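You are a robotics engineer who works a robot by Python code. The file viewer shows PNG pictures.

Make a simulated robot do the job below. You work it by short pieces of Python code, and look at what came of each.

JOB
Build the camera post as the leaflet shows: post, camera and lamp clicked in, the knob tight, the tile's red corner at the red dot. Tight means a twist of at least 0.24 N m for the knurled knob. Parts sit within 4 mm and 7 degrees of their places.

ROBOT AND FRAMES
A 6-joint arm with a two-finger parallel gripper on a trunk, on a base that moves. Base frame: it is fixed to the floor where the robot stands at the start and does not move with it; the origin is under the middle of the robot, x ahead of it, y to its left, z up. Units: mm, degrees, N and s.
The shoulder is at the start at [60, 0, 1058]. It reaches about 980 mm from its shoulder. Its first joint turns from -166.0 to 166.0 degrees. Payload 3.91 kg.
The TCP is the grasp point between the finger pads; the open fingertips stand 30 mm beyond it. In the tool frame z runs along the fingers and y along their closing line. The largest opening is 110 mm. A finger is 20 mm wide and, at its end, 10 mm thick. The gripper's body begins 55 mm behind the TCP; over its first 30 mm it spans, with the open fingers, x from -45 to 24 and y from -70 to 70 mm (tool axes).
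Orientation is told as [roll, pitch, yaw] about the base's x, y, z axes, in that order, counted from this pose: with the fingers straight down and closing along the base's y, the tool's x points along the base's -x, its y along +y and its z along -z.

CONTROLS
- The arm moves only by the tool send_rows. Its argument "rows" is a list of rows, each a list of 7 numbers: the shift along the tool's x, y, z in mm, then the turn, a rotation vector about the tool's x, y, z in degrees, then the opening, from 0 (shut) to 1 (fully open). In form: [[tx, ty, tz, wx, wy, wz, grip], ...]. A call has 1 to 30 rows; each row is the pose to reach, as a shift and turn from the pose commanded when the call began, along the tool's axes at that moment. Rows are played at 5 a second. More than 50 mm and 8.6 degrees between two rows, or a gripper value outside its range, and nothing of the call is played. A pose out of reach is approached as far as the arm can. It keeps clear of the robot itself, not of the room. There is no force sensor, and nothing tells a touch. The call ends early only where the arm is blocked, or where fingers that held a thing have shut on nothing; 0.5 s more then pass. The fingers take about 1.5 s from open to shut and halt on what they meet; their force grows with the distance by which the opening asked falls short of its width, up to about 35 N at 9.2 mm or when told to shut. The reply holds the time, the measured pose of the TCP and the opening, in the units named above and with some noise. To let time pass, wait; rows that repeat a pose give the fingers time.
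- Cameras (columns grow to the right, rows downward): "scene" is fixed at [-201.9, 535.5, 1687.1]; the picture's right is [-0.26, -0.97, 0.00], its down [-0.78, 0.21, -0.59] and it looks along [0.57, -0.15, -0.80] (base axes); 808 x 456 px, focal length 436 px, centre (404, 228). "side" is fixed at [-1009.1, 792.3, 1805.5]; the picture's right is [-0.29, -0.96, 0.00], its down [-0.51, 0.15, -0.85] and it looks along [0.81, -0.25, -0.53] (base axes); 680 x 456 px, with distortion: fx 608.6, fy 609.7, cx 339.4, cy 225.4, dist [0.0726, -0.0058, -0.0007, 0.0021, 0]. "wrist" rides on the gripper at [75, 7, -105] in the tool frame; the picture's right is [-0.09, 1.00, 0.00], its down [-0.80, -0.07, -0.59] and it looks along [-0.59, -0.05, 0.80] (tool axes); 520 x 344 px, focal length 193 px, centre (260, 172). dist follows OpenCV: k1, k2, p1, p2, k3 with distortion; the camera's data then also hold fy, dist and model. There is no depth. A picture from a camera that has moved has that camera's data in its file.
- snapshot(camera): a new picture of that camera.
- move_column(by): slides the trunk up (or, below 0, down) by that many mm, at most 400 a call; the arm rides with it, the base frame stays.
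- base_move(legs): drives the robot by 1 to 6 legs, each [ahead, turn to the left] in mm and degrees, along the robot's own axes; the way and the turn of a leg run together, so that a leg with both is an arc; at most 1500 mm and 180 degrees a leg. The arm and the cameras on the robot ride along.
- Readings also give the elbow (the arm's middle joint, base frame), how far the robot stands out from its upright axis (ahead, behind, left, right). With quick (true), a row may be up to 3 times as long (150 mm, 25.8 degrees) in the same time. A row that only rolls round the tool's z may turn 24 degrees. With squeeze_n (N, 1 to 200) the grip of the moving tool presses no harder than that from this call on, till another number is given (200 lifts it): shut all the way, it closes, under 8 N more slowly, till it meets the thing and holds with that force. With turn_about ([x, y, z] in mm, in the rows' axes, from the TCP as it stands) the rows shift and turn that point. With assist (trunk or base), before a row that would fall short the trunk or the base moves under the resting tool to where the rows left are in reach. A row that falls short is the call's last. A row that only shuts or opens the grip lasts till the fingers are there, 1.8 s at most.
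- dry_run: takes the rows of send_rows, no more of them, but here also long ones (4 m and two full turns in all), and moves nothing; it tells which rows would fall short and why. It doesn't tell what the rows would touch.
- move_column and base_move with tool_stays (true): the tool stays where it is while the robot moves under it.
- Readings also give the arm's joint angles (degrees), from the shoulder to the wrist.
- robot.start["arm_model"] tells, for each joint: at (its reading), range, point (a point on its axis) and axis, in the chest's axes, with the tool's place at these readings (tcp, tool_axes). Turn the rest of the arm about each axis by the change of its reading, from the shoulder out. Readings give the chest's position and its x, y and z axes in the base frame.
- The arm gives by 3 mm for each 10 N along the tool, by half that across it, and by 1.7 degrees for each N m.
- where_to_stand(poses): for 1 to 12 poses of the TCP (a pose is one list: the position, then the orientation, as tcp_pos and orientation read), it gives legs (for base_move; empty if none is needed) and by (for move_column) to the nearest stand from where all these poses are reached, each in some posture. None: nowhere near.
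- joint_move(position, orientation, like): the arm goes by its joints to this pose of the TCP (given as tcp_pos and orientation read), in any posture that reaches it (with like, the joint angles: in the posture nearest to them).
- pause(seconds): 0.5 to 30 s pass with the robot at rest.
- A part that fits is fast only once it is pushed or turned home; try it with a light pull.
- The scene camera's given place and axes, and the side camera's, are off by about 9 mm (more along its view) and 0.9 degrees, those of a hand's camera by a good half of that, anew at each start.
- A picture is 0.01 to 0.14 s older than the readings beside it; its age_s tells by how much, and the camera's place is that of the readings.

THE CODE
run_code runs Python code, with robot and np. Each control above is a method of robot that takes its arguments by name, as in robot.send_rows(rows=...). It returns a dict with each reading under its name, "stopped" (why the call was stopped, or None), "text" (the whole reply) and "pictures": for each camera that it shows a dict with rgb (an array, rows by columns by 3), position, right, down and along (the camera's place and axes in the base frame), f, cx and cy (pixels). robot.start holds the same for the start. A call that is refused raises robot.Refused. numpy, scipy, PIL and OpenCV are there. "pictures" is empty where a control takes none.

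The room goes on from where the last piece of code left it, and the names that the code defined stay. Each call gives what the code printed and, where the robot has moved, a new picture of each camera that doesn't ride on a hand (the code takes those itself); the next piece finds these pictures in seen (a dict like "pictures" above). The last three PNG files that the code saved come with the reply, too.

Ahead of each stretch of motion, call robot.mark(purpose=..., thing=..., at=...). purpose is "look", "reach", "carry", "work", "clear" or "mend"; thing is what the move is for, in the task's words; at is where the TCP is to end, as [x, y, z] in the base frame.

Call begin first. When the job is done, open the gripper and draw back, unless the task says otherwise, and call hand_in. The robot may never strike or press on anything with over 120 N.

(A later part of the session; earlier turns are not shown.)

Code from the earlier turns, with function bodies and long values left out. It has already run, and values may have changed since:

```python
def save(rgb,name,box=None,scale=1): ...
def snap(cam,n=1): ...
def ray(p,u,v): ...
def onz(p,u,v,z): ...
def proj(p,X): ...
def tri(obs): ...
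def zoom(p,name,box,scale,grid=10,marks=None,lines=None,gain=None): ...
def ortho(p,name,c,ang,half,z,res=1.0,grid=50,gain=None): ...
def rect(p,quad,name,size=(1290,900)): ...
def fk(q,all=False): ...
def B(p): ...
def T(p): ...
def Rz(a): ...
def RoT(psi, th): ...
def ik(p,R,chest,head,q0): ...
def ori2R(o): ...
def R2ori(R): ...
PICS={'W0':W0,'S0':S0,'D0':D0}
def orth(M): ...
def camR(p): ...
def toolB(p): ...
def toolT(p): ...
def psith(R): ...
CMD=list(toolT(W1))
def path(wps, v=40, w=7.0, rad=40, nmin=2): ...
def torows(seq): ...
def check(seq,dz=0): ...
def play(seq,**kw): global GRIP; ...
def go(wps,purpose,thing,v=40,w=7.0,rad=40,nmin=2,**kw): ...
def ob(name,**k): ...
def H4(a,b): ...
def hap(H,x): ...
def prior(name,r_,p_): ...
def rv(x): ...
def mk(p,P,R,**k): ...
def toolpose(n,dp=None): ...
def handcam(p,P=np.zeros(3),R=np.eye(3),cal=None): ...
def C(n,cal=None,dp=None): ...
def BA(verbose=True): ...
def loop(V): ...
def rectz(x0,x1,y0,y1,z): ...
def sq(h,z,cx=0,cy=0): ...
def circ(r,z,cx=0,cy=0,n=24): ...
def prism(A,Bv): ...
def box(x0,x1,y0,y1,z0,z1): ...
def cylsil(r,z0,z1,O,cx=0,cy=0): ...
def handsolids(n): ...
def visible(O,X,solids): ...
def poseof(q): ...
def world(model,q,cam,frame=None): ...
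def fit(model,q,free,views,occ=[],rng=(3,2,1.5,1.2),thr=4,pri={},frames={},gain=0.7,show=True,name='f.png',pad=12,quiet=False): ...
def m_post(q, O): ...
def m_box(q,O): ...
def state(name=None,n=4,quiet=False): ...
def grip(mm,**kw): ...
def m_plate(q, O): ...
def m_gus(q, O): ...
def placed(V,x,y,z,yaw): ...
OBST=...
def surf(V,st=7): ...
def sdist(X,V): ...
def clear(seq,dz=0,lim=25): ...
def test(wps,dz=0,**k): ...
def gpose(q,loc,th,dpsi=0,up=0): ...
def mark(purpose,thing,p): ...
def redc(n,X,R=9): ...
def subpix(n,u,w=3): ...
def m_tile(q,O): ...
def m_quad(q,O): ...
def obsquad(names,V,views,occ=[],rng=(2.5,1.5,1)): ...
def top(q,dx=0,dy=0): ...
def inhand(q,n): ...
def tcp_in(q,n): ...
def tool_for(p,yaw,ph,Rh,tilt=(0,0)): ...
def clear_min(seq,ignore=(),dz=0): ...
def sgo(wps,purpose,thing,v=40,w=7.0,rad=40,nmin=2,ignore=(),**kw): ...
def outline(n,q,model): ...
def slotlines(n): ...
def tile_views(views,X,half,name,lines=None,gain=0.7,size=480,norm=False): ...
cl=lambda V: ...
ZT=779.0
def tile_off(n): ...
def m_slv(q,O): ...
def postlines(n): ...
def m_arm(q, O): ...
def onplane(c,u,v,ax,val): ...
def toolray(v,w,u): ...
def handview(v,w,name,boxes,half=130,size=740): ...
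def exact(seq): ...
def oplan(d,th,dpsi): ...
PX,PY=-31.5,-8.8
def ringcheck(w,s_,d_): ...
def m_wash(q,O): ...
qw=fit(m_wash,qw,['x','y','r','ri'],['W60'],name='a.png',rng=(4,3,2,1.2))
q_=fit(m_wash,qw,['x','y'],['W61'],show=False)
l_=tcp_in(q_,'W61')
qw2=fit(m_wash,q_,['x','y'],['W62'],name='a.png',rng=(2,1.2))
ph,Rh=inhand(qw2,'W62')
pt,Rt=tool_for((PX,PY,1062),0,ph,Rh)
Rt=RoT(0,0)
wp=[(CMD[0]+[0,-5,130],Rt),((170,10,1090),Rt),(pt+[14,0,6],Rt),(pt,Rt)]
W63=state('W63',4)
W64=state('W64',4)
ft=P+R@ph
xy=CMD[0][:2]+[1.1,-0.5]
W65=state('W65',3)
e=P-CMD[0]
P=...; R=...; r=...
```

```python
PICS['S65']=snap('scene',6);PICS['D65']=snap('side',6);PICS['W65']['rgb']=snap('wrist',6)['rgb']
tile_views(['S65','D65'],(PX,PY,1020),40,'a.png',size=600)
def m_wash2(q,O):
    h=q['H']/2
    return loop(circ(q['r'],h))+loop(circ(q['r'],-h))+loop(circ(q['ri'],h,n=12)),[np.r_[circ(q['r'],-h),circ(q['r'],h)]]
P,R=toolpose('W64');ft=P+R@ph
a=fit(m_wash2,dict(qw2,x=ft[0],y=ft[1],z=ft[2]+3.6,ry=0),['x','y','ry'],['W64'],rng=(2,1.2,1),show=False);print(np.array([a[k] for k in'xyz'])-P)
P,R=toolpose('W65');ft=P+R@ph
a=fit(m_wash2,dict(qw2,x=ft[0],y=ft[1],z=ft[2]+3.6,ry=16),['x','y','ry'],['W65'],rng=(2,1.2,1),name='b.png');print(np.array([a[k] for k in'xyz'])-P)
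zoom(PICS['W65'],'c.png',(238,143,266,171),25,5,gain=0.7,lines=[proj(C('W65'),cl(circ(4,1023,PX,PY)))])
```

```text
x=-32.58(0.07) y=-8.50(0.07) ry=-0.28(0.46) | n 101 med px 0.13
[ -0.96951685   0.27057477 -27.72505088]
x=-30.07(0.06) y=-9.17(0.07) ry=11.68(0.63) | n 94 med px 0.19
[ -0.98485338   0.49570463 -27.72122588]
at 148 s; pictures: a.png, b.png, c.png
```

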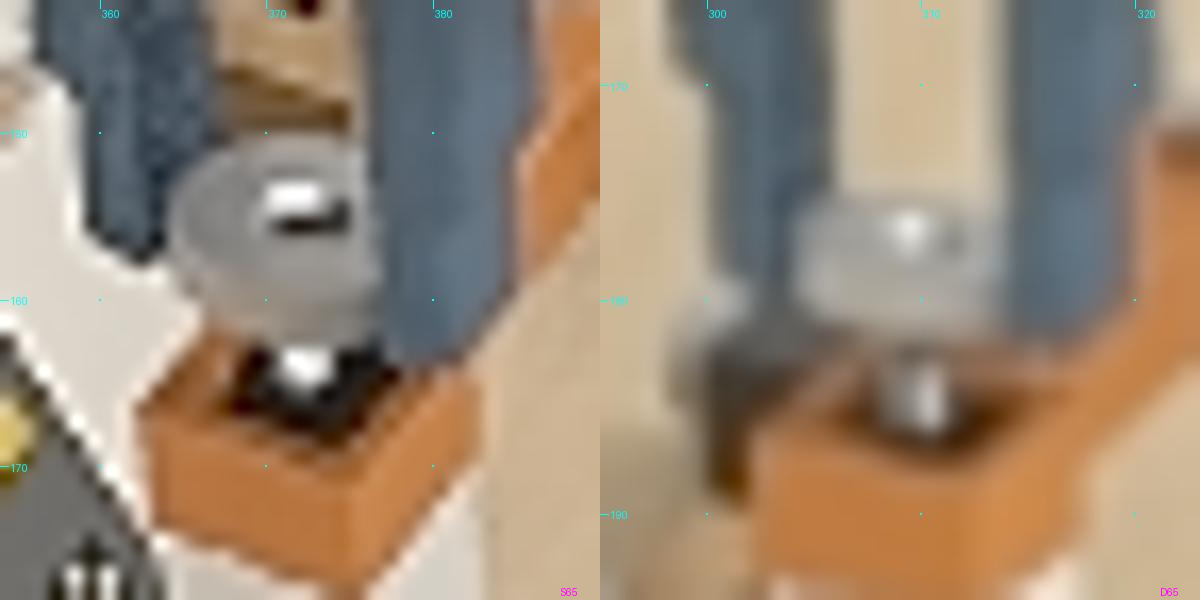

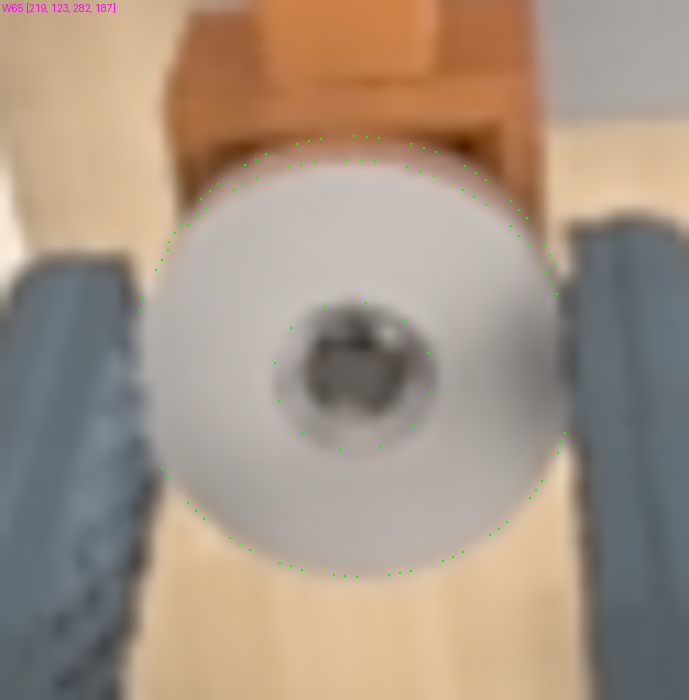

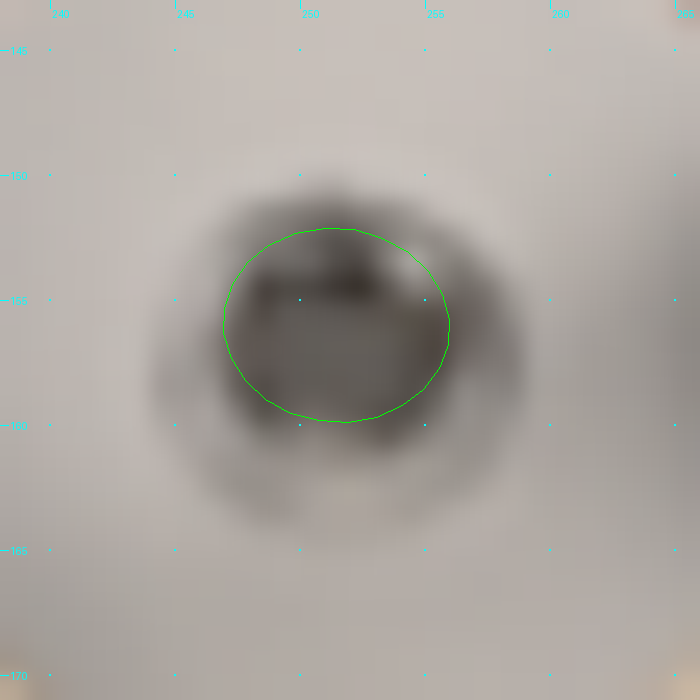

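```python
print('stud top',tri([(C('W40'),247.5,103.4),(C('W41'),242.3,111.3),(C('W42'),188.8,200.5),(C('W63'),251.6,133.6),(C('W33'),253,162.3)]))
wc=R.T@(np.array([a[k] for k in'xyz'])-P)     # washer's centre in the hand
Rw=RoT(0,11.7)
p_=np.array([PX-0.3,-8.7,1030.0])-Rw@wc
r=go([((CMD[0][0]-0.5,CMD[0][1],1057.5),Rt),(p_,Rw)],'mend','washer',v=6,w=4,rad=2)
W66=state('W66',6);P,R=toolpose('W66');ct=P+R@wc;print('centre',ct)
a2=fit(m_wash2,dict(a,x=ct[0],y=ct[1],z=ct[2],ry=0),['x','y','ry'],['W66'],rng=(2,1.2,1),show=False)
zoom(W66,'b.png',(215,100,295,185),10,10,gain=0.7,lines=[proj(C('W66'),cl(sq(16,1005.5,PX,PY)))])
zoom(W66,'c.png',(238,143,266,171),25,5,gain=0.7,lines=[proj(C('W66'),cl(circ(4,1023.5,PX,PY)))])
zoom(W66,'a.png',(238,143,266,171),25,5,gain=0.7)
```

```text
stud top (array([ -31.7,   -9.7, 1024.9]), [0.5, 1.1, 0.1, 0.9, 0.7])
rows 7 end q [  8.  12.   0. 114. -14.  55. -83.] margin [149.  96.  99.  33. 150.  60.  74.] min|q6| 54.0 err 0.0
W66 t 149.7 tcp [ -36.9   -9.6 1058.1] [ 0.24 11.74  0.  ] err [-0.4 -0.5  0.8] [-0.   -0.04  0.24] (rd [-0.8 -0.1  0.7] ) open 32.2 q [8.3, 11.7, 0.0, 113.8, -14.3, 55.0, -83.4] chest [82.1, 98.6, 1058.9]
centre [ -32.22986316   -9.21865109 1030.77812939]
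x=-32.38(0.07) y=-9.35(0.09) ry=-0.25(0.65) | n 99 med px 0.13
at 150 s; pictures: scene, side, b.png, c.png, a.png
```

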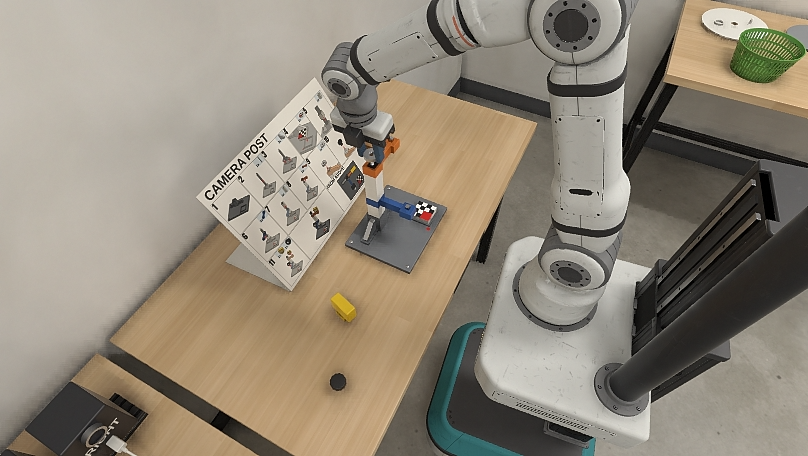

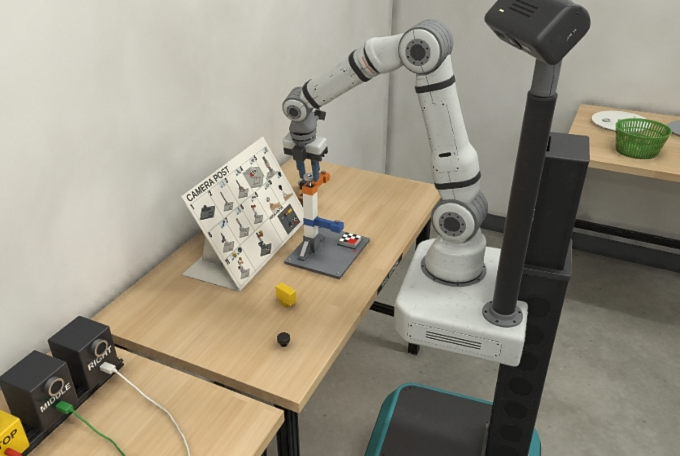

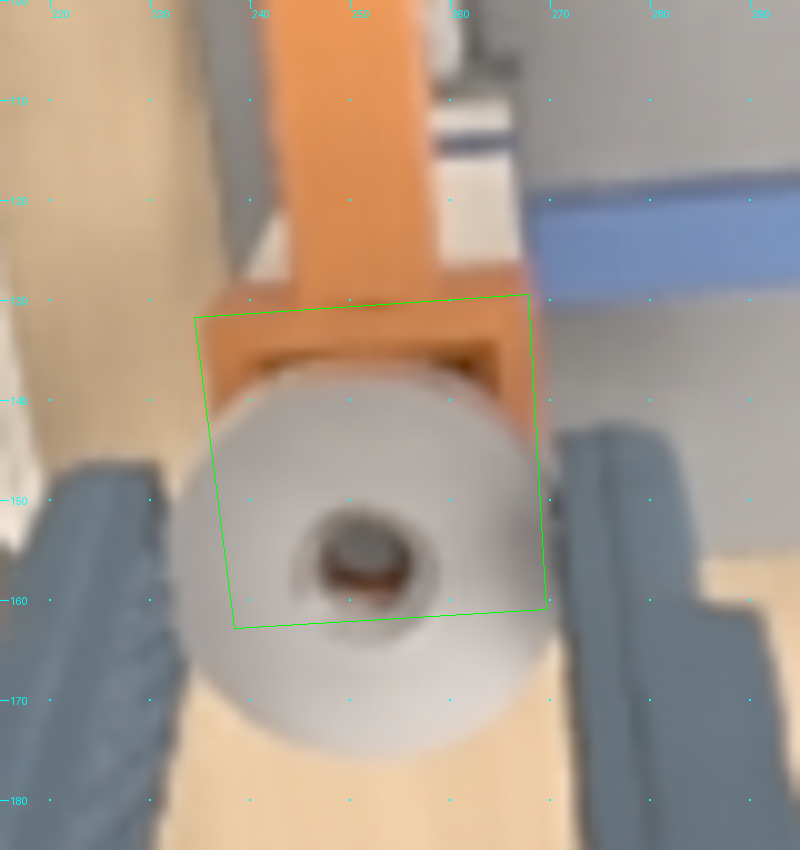

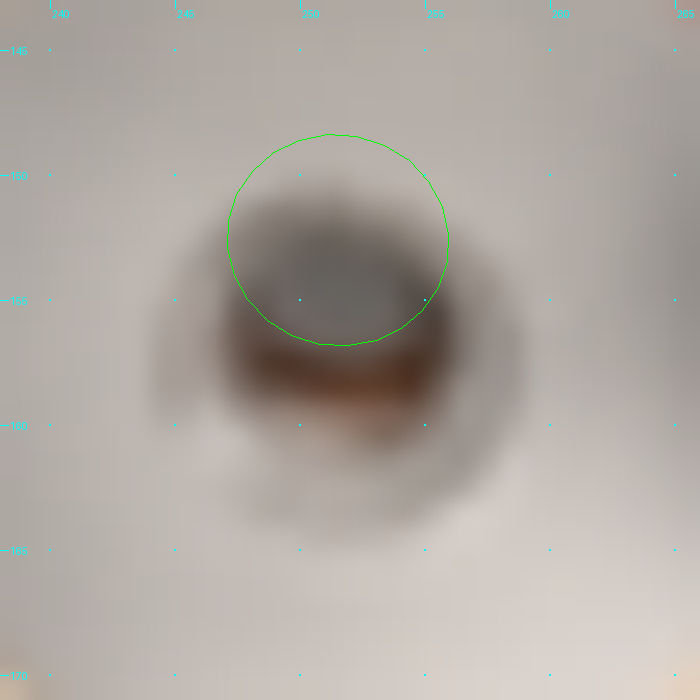

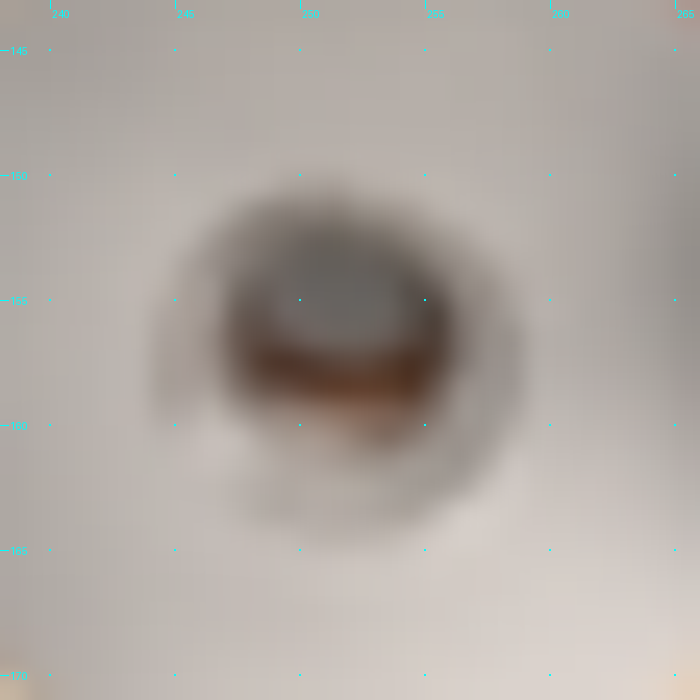

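```python
xy=CMD[0][:2]+[-0.2,0.2]
mark('carry','washer',(*xy,1037))
r=go([((*xy,1049),Rw)],None,None,v=3)
W67=state('W67',3);P,R=toolpose('W67');print('centre',P+R@wc);e=P-CMD[0]
zoom(W67,'b.png',(215,100,295,185),10,10,gain=0.7)
if e[2]<1.8:
    r=go([((*xy,1036.3),Rw)],None,None,v=5)
    W68=state('W68',3);P,R=toolpose('W68');print('centre',P+R@wc)
    zoom(W68,'c.png',(215,100,295,185),10,10,gain=0.7)
    PICS['S68']=snap('scene',3);PICS['D68']=snap('side',3);tile_views(['S68','D68'],(PX,PY,1010),50,'a.png',size=600)
```

```text
rows 5 end q [  8.  12.   0. 114. -15.  54. -83.] margin [156.  96.  99.  33. 149.  60.  89.] min|q6| 54.0 err 0.0
W67 t 150.8 tcp [ -36.7  -10.  1049.6] [ 0.14 11.7   0.02] err [ 0.  -1.1  0.6] [-0.02  0.    0.14] (rd [ 0.1 -0.9  0.5] ) open 32.2 q [8.3, 12.3, 0.0, 114.3, -14.5, 53.9, -83.0] chest [82.3, 98.7, 1058.8]
centre [ -32.00002518   -9.62371233 1022.21289562]
rows 5 end q [  8.  13.   0. 115. -15.  52. -82.] margin [156.  97.  99.  32. 149.  62.  89.] min|q6| 52.0 err 0.0
W68 t 152.1 tcp [ -36.6  -10.3 1038.1] [ 0.18 11.62 -0.06] err [ 0.1 -1.4  1.8] [0.06 0.08 0.18] (rd [-0.7 -1.6  1.5] ) open 32.2 q [8.3, 13.2, 0.0, 115.3, -14.8, 52.0, -82.3] chest [82.2, 98.7, 1058.9]
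centre [ -31.94235744   -9.87177727 1010.73744118]
at 152 s; pictures: scene, side, b.png, c.png, a.png
```

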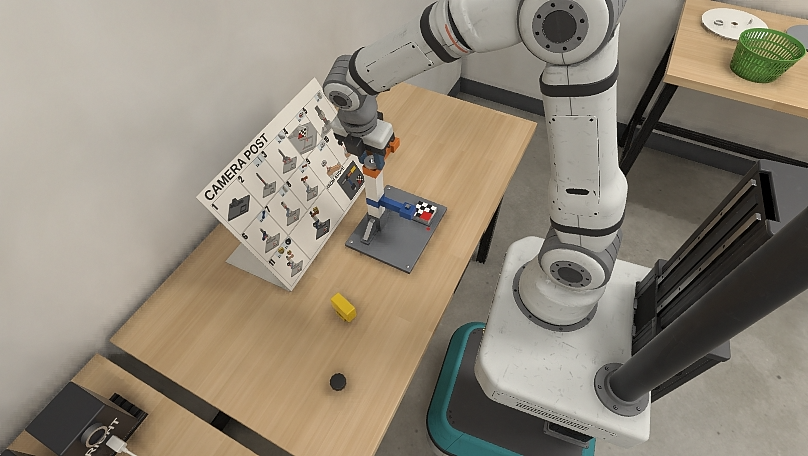

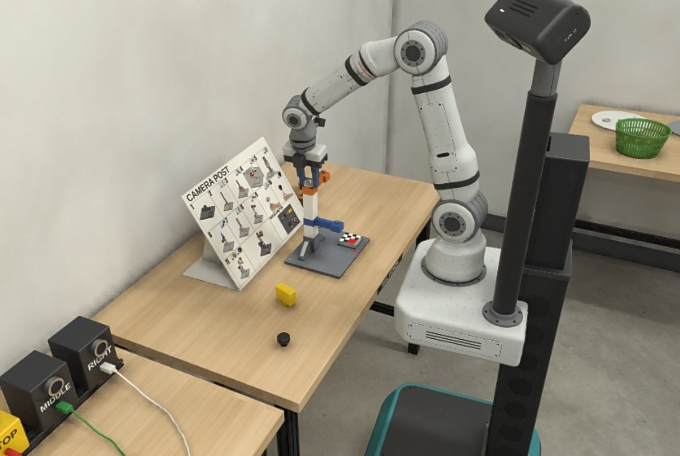

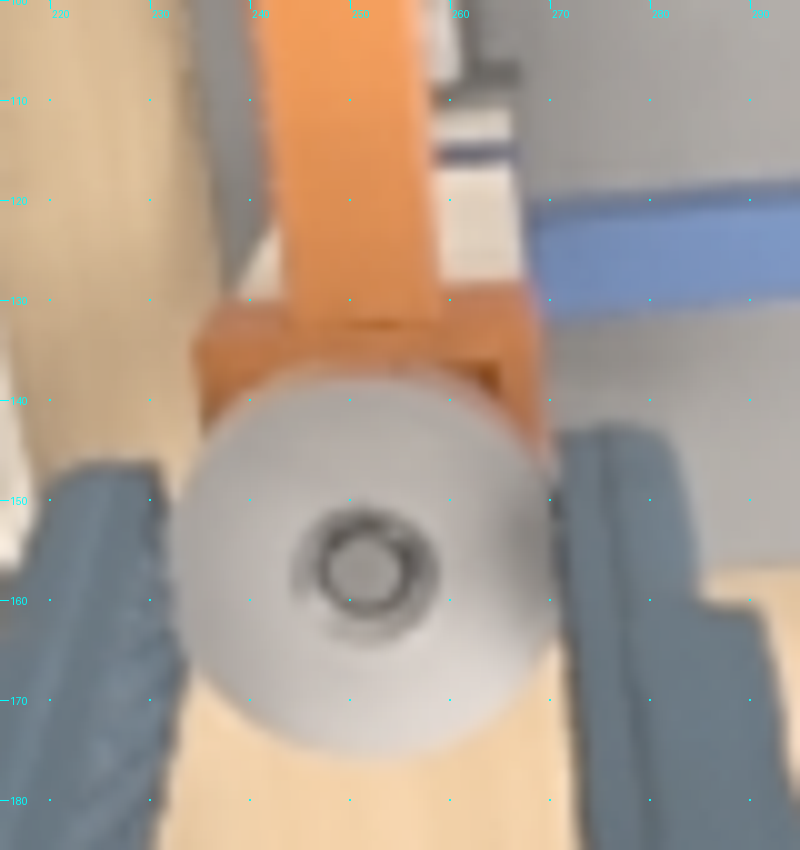

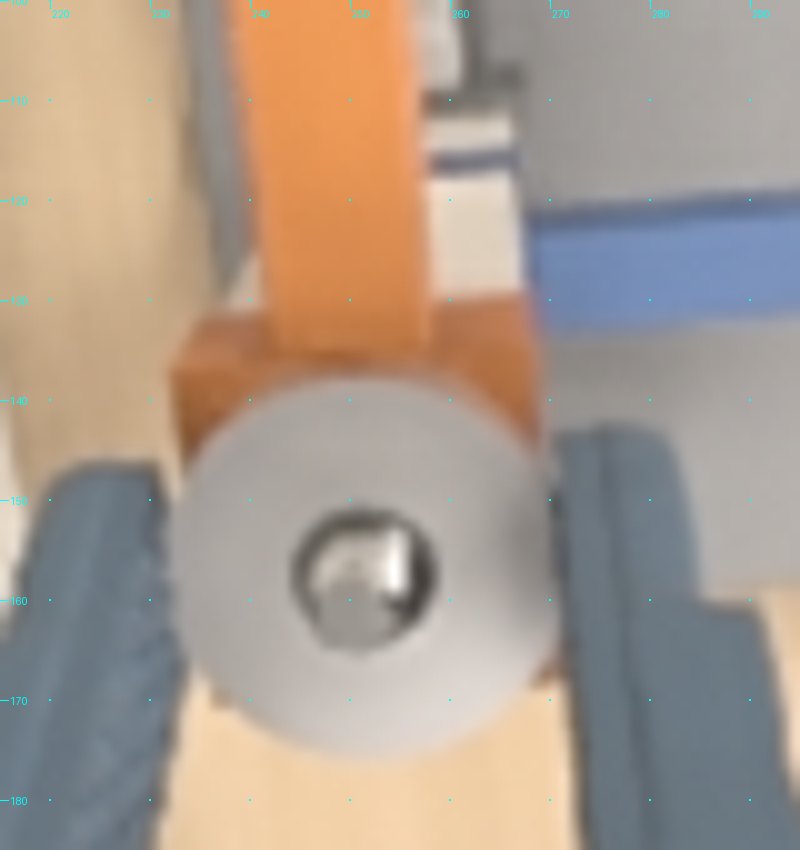

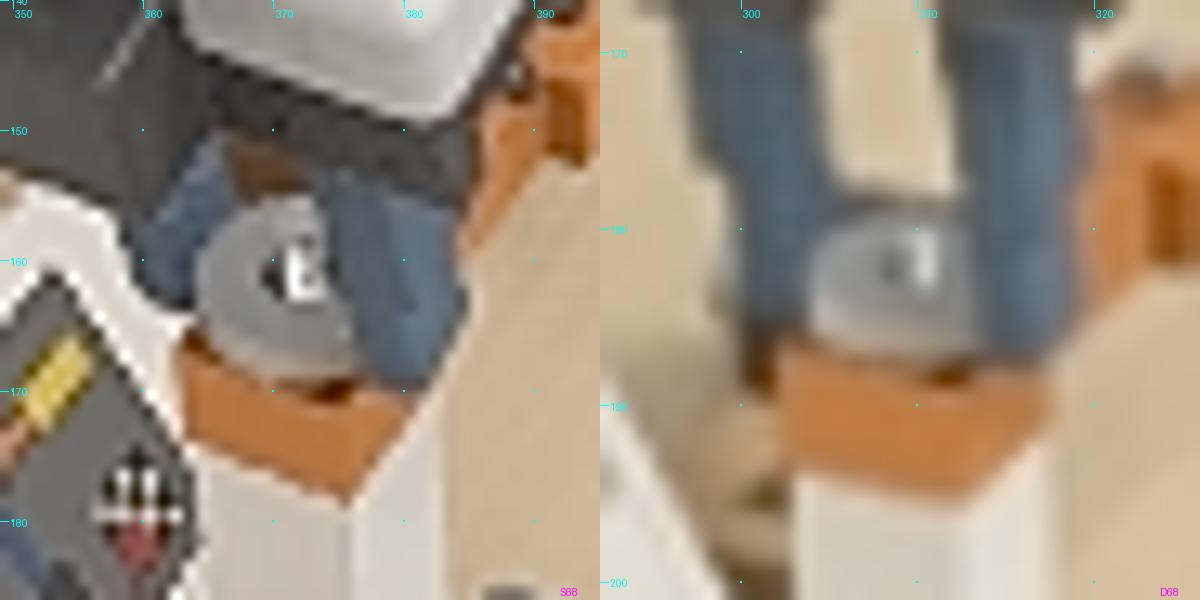

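```python
def m_knob(q,O):
    E=loop(circ(q['r'],q['H']))+loop(circ(q['r'],q['z1']))+loop(circ(q['rh'],0,n=12))+cylsil(q['r'],q['z1'],q['H'],O)+cylsil(q['rh'],0,q['z1'],O)
    return E,[np.r_[circ(q['r'],q['z1']),circ(q['r'],q['H'])],np.r_[circ(q['rh'],0,n=12),circ(q['rh'],q['z1'],n=12)]]
qk=fit(m_knob,dict(x=-416,y=-129,z=ZT,yaw=0,r=16,H=26,z1=13,rh=8),['x','y','r','H','z1','rh'],['W1','W42','W56','W59','S0','D0'],name='b.png',rng=(3,2,1.5,1.2))
OBST['knob']=placed(np.r_[circ(qk['r'],0),circ(qk['r'],qk['H'])],qk['x'],qk['y'],ZT,0)
mark('clear','washer',(-42,-9,1075));r=grip(52);HELD=None
W69=state('W69',3)
OBST['washer']=placed(m_wash(qw,None)[1][0],PX,PY,1006,0)
wp=[((-42,-9,1076),RoT(0,10),54),((-300,-100,1020),RoT(18,2)),((qk['x']+6,qk['y'],900),RoT(25,0)),((qk['x'],qk['y'],862),RoT(25,0))]
r=sgo(wp,'reach','knob',v=38)
W70=state('W70',5)
qk=fit(m_knob,qk,['x','y','r'],['W70'],name='a.png',rng=(4,3,2,1.2));print(tcp_in(qk,'W70'))
PICS['S70']=snap('scene',4);PICS['D70']=snap('side',4);tile_views(['S70','D70'],(PX+10,PY,990),70,'c.png',size=700)
```

```text
x=-413.44(0.17) y=-130.98(0.11) r=15.75(0.11) H=25.21(0.22) z1=15.01(0.36) rh=7.58(0.19) | n 221 med px 0.33
W69 t 152.9 tcp [ -37.1  -11.4 1036. ] [ 0.17 11.65 -0.05] err [-0.5 -2.5 -0.3] [0.05 0.05 0.17] (rd [-0.7 -2.1 -0.4] ) open 52.2 q [8.3, 13.2, 0.0, 115.6, -14.9, 51.8, -82.3] chest [82.3, 98.6, 1058.8]
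clearances: ['finger-post 15@5%', 'finger-stud 17@14%', 'finger-orange0 10@2%', 'finger-orange1 19@5%', 'finger-washer 9@5%']
rows 16 end q [-39.  33.   0. 119.  -0.  28. -70.] margin [125.  85.  99.  25. 150.  59.  87.] min|q6| 28.0 err 0.0
W70 t 156.6 tcp [-413.  -131.9  863.6] [24.84 -0.07  0.07] err [ 0.4 -0.9  1.6] [-0.09  0.04 -0.16] (rd [-0.4 -0.1  1.9] ) open 55.1 q [-38.5, 32.4, 0.0, 119.4, 0.3, 28.2, -69.8] chest [82.3, 98.6, 1058.9]
x=-415.28(0.17) y=-132.19(0.16) r=15.86(0.13) | n 50 med px 0.28
(array([ 2.24,  0.31, 84.58]), array([24.84, -0.07,  0.07]))
at 157 s; pictures: scene, side, b.png, a.png, c.png
```

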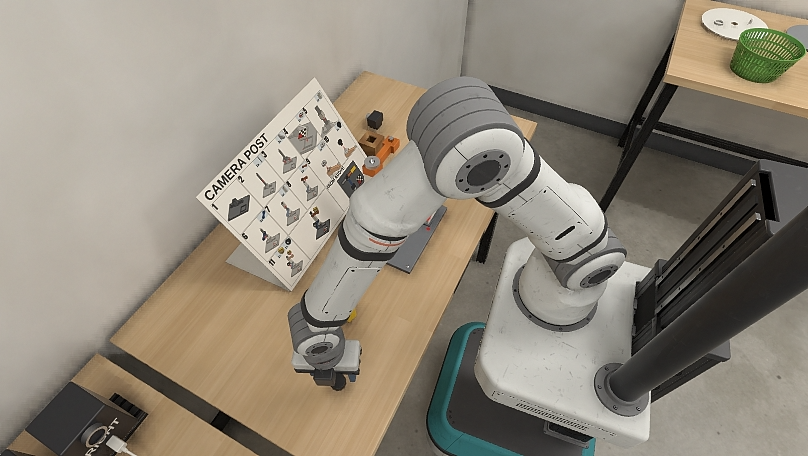

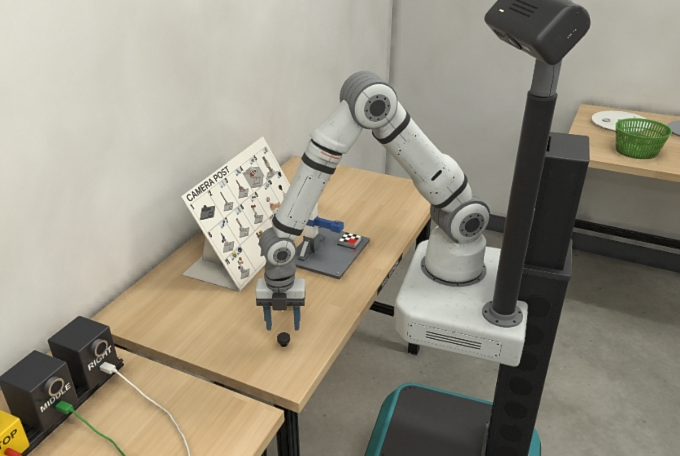

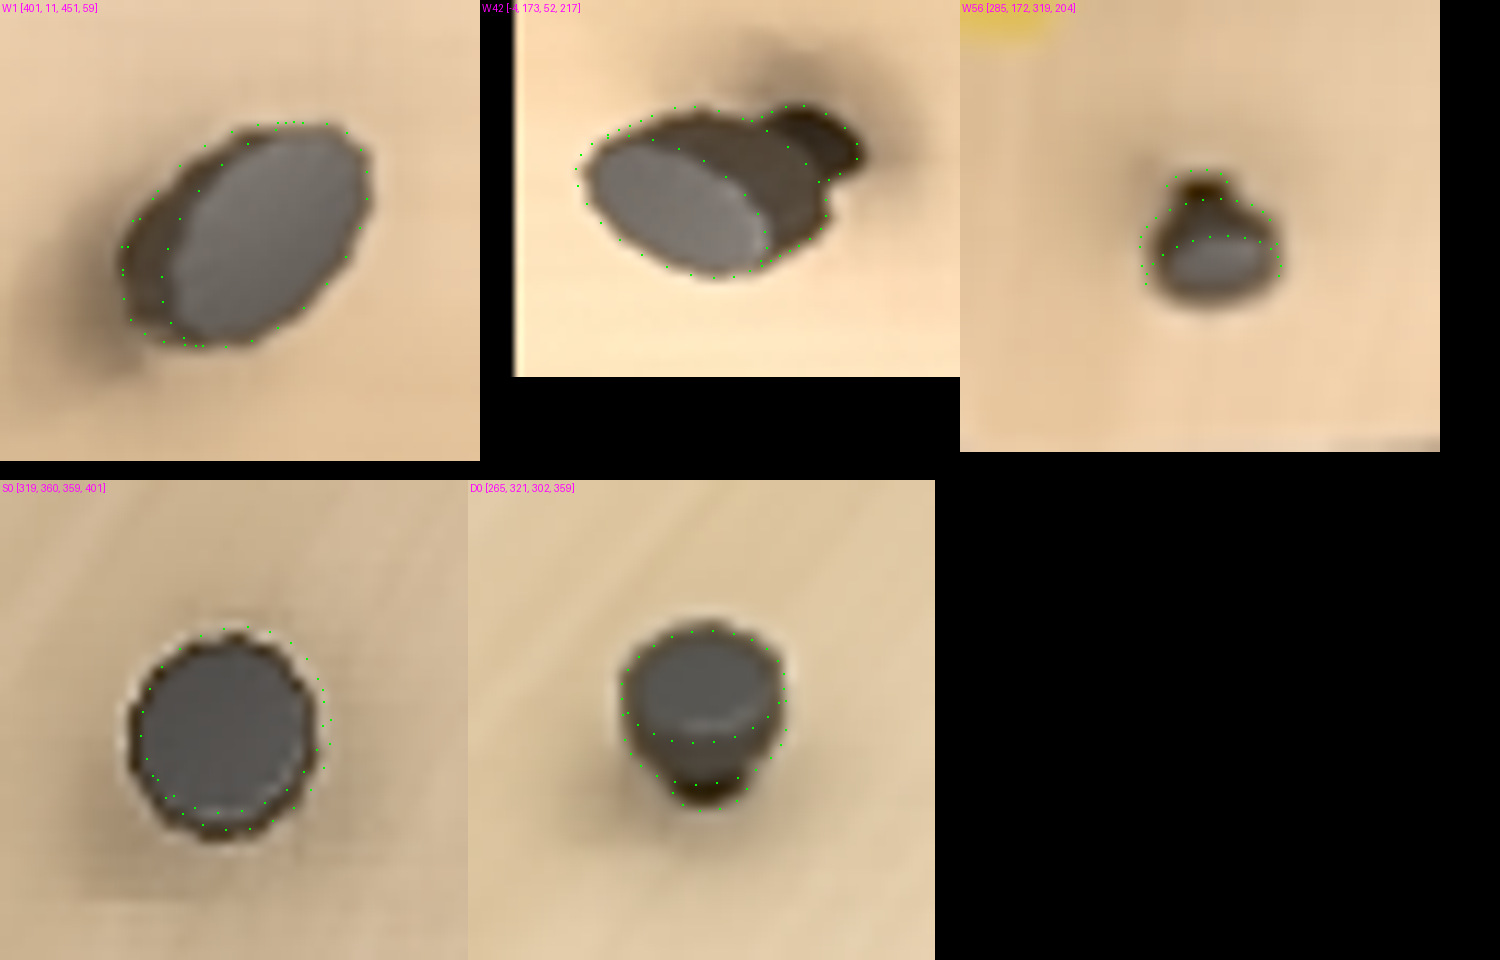

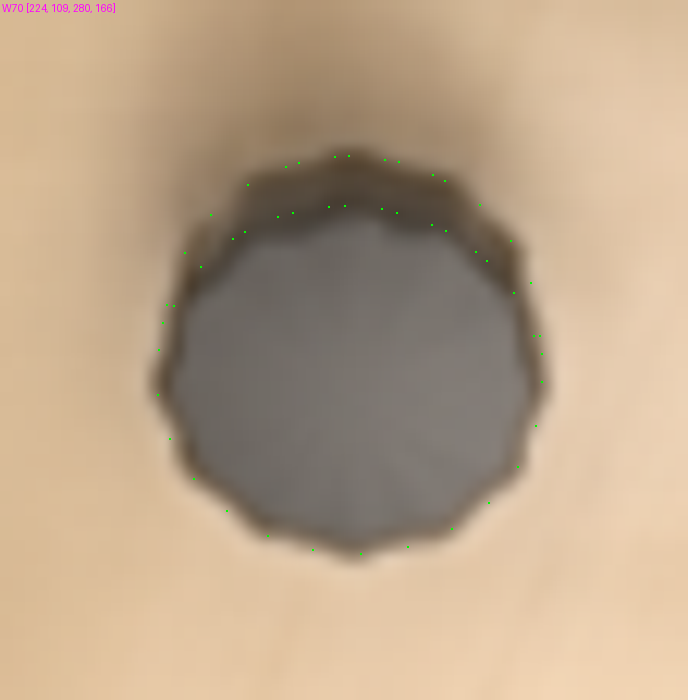

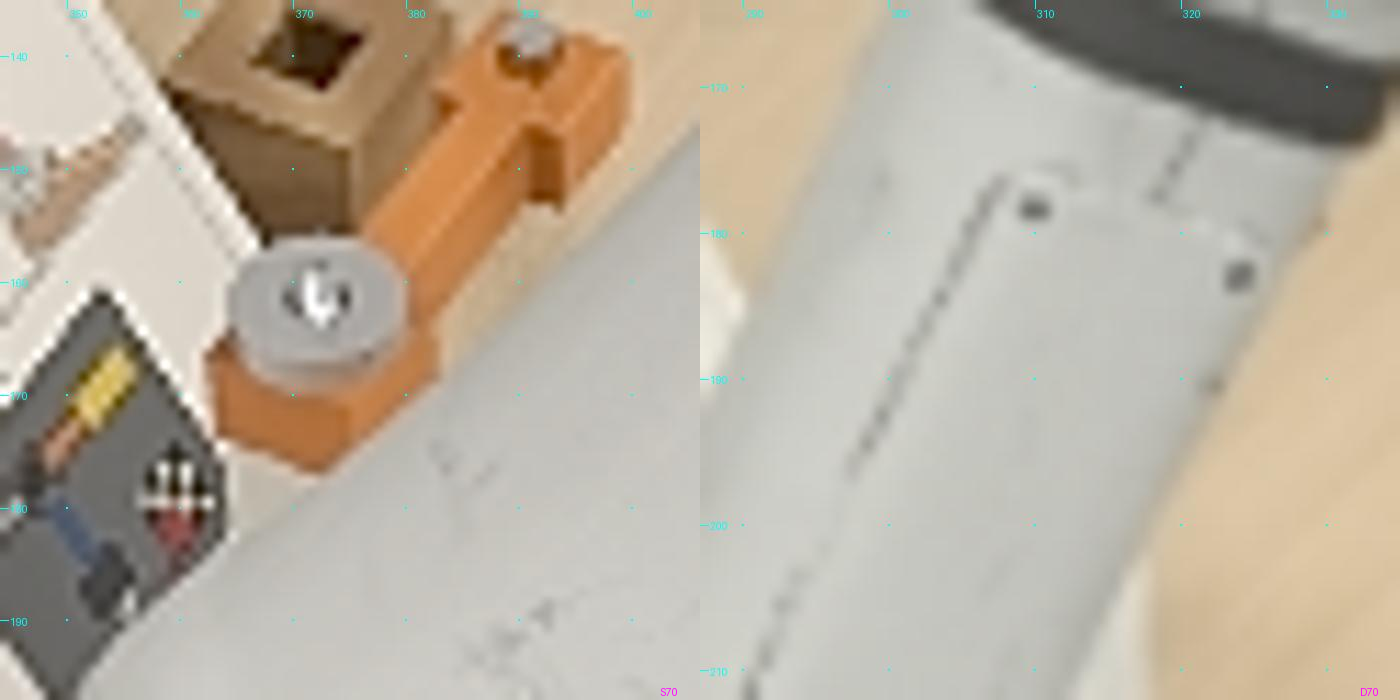

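```python
c=C('W70');vs=np.array([onz(c,224+x/12.28,109+y/12.28,ZT+24.5) for x,y in [(549,385),(152,385),(357,563),(263,535),(449,535),(522,472),(186,472)]])
ang=np.degrees(np.arctan2(vs[:,1]-qk['y'],vs[:,0]-qk['x']));rib=np.degrees(np.angle(np.exp(12j*np.radians(ang)).mean()))/12;print(ang,rib)
A_=np.c_[2*vs[:,:2],np.ones(len(vs))];so=np.linalg.lstsq(A_,(vs[:,:2]**2).sum(1),rcond=None)[0];print('centre',so[:2],np.sqrt(so[2]+so[:2]@so[:2]))
psi=min((rib+15+30*k for k in range(-2,4)),key=lambda x:abs(x-30));print(psi)
r=sgo([((-414.6,-131.6,817.5),RoT(psi,0))],'reach','knob',v=12)
W71=state('W71',4)
q_=fit(m_knob,dict(qk,yaw=psi),['x','y'],['W71'],name='b.png');l_=tcp_in(q_,'W71');print(l_)
assert np.abs(l_[0][:2]).max()<2.5
r=grip(0);W72=state('W72',5)
qk2=fit(m_knob,q_,['x','y'],['W72'],name='a.png',rng=(2,1.2));print(tcp_in(qk2,'W72'))
PICS['D72']=snap('side',4);PICS['S72']=snap('scene',4);tile_views(['S72','D72'],(qk2['x'],qk2['y'],800),50,'c.png',size=600)
```

```text
[ -69.94911596  110.45468365 -159.2551664   171.44031297 -130.18725457  -99.5554052   140.37565346] -9.525762755610055
centre [-415.6255298  -132.36086933] 16.1990192856209
35.47423724438995
clearances: ['finger-table 9@92%', 'finger-knob 11@92%']
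rows 6 end q [-39.  38.   0. 119.  -0.  23. -80.] margin [125.  80.  99.  28. 164.  87.  92.] min|q6| 23.0 err 0.0
W71 t 158.3 tcp [-413.2 -132.2  818.5] [35.45 -0.02 -0.34] err [ 1.4 -0.6  1. ] [ 0.27  0.21 -0.02] (rd [ 1.3 -0.7  0.5] ) open 55.1 q [-38.6, 38.1, 0.0, 119.2, 0.0, 22.5, -80.1] chest [82.3, 98.5, 1058.9]
x=-414.28(0.07) y=-132.61(0.07) | n 90 med px 0.2
(array([ 1.16, -0.28, 39.54]), array([-0.02, -0.02, -0.34]))
W72 t 159.2 tcp [-413.2 -132.1  818.7] [35.46 -0.01 -0.33] err [ 1.4 -0.5  1.2] [ 0.26  0.2  -0.02] (rd [ 1.2 -0.7  0.7] ) open 29.9 q [-38.6, 38.0, 0.0, 119.2, 0.0, 22.5, -80.0] chest [82.3, 98.8, 1058.9]
x=-414.33(0.09) y=-132.51(0.09) | n 74 med px 0.21
(array([ 1.14, -0.31, 39.73]), array([-0.02, -0.01, -0.33]))
at 159 s; pictures: scene, side, b.png, a.png, c.png
```

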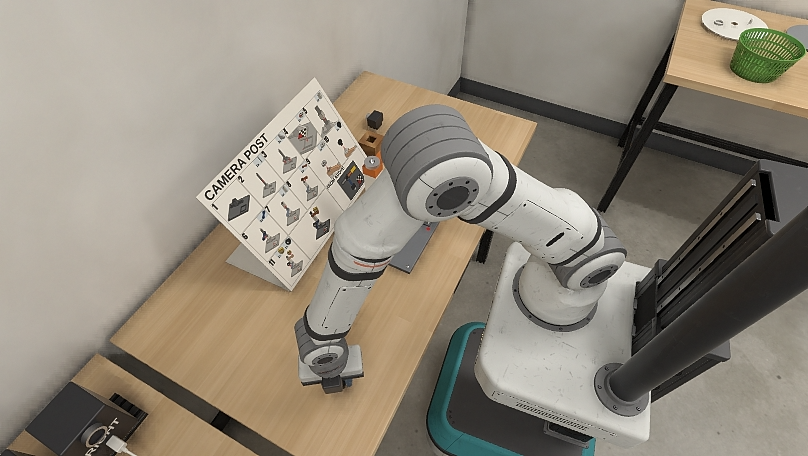

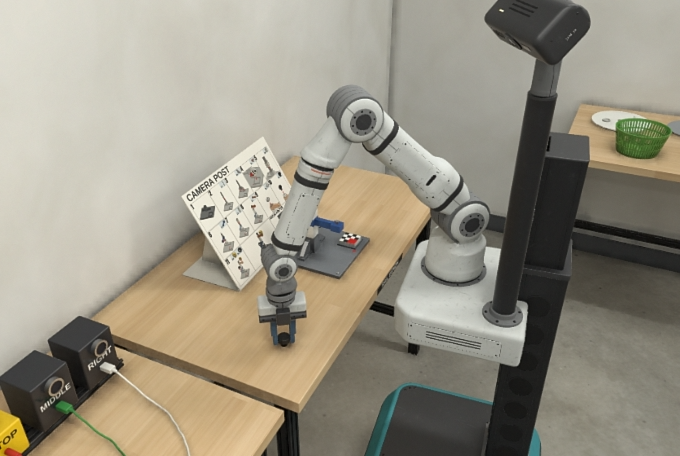

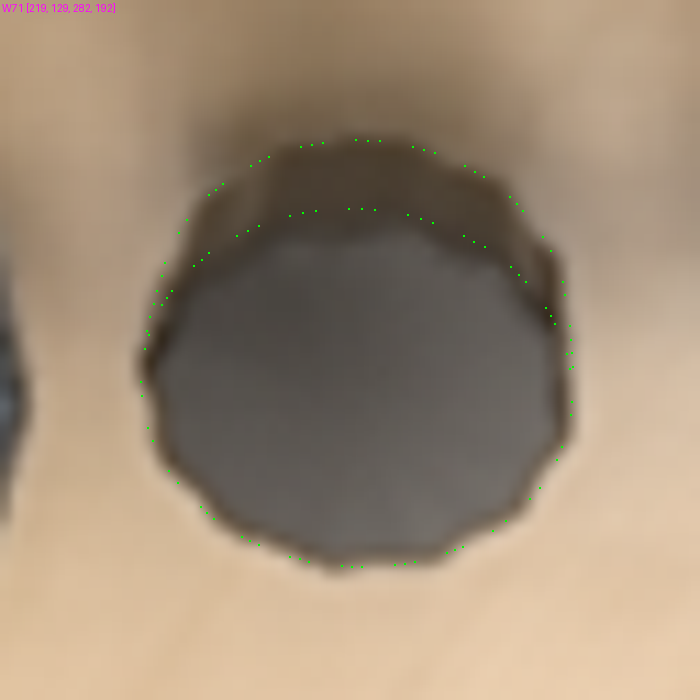

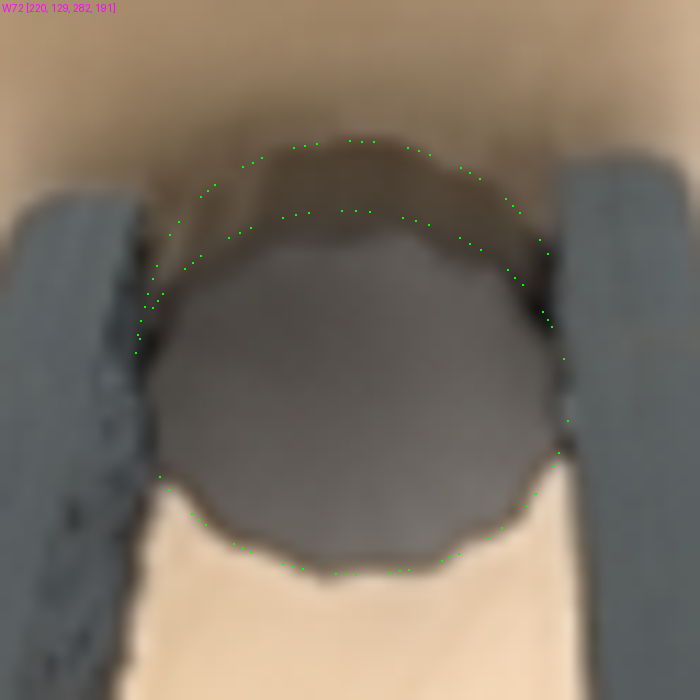

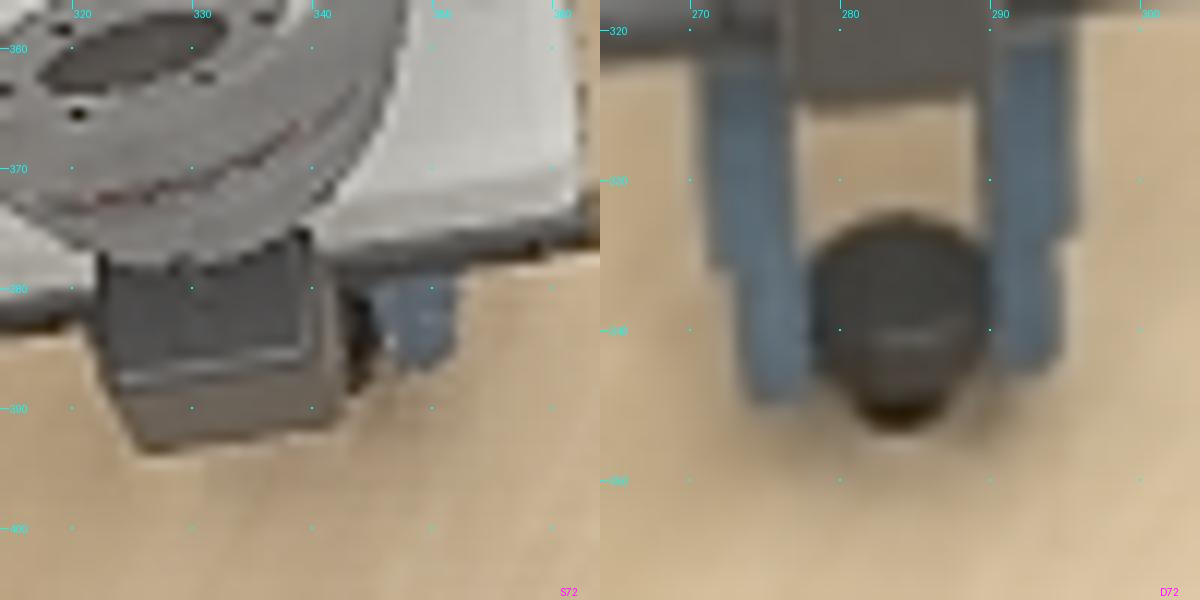

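```python
qj=fit(m_knob,dict(qk,z1=13.5,H=26),['x','y','r','H','z1','rh'],['W1','W42','W70','W71','D0'],name='a.png',rng=(2,1.5,1.2))
qk2=fit(m_knob,dict(qj,yaw=psi),['x','y'],['W72'],show=False,rng=(2,1.2));print(tcp_in(qk2,'W72'))
del OBST['knob'];ph,Rh=inhand(qk2,'W72');HELD=np.concatenate(m_knob(qk2,np.array([100,0,0]))[1])@Rh.T+ph
SX,SY=-31.9,-9.4;OBST['stud']=placed(box(-4,4,-4,4,1000,1025)[1],SX,SY,0,0)
Rt=RoT(66,0);pt=np.array([SX,SY,1060])-Rt@ph;print(pt)
wp=[(CMD[0]+[0,0,110],CMD[1]),((-200,-70,1090),RoT(58,0)),(pt+[-14,-3,6],Rt),(pt,Rt)]
r=sgo(wp,'carry','knob',v=34)
W73=state('W73',5);P,R=toolpose('W73');print('foot',P+R@ph)
qw3=fit(m_wash,dict(qw,x=SX,y=SY,z=1006.5),['x','y'],['W73'],occ=[V@Rh.T@R.T+P+R@ph for V in [np.r_[circ(17,0),circ(17,27)]]],name='b.png',rng=(3,2,1.2))
zoom(W73,'c.png',(210,90,300,190),9,10,gain=0.7)
```

```text
x=-413.74(0.12) y=-131.92(0.07) r=15.43(0.06) H=26.94(0.19) z1=15.45(0.32) rh=8.01(0.18) | n 294 med px 0.35
x=-413.71(0.07) y=-132.08(0.08) | n 96 med px 0.22
(array([ 0.39, -0.3 , 39.73]), array([-0.02, -0.01, -0.33]))
[ -31.68170114   -9.08143154 1099.73506666]
clearances: ['finger-table 16@0%', 'held-table 6@2%']
rows 19 end q [  14.    9.    0.  109.   -0.   62. -164.] margin [125.  81.  99.  25. 164.  53.   8.] min|q6| 24.0 err 0.0
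W73 t 163.4 tcp [ -31.6  -10.7 1099.2] [66.11  0.03 -0.24] err [ 0.1 -1.6 -0.6] [0.13 0.21 0.11] (rd [-0.2 -1.5 -1.1] ) open 29.9 q [14.4, 9.1, 0.0, 109.3, 0.3, 61.5, -163.9] chest [82.4, 98.6, 1058.9]
foot [ -31.95174714  -10.93409756 1059.4421193 ]
x=-31.72(0.10) y=-10.77(0.10) | n 51 med px 0.13
at 163 s; pictures: scene, side, a.png, b.png, c.png
```

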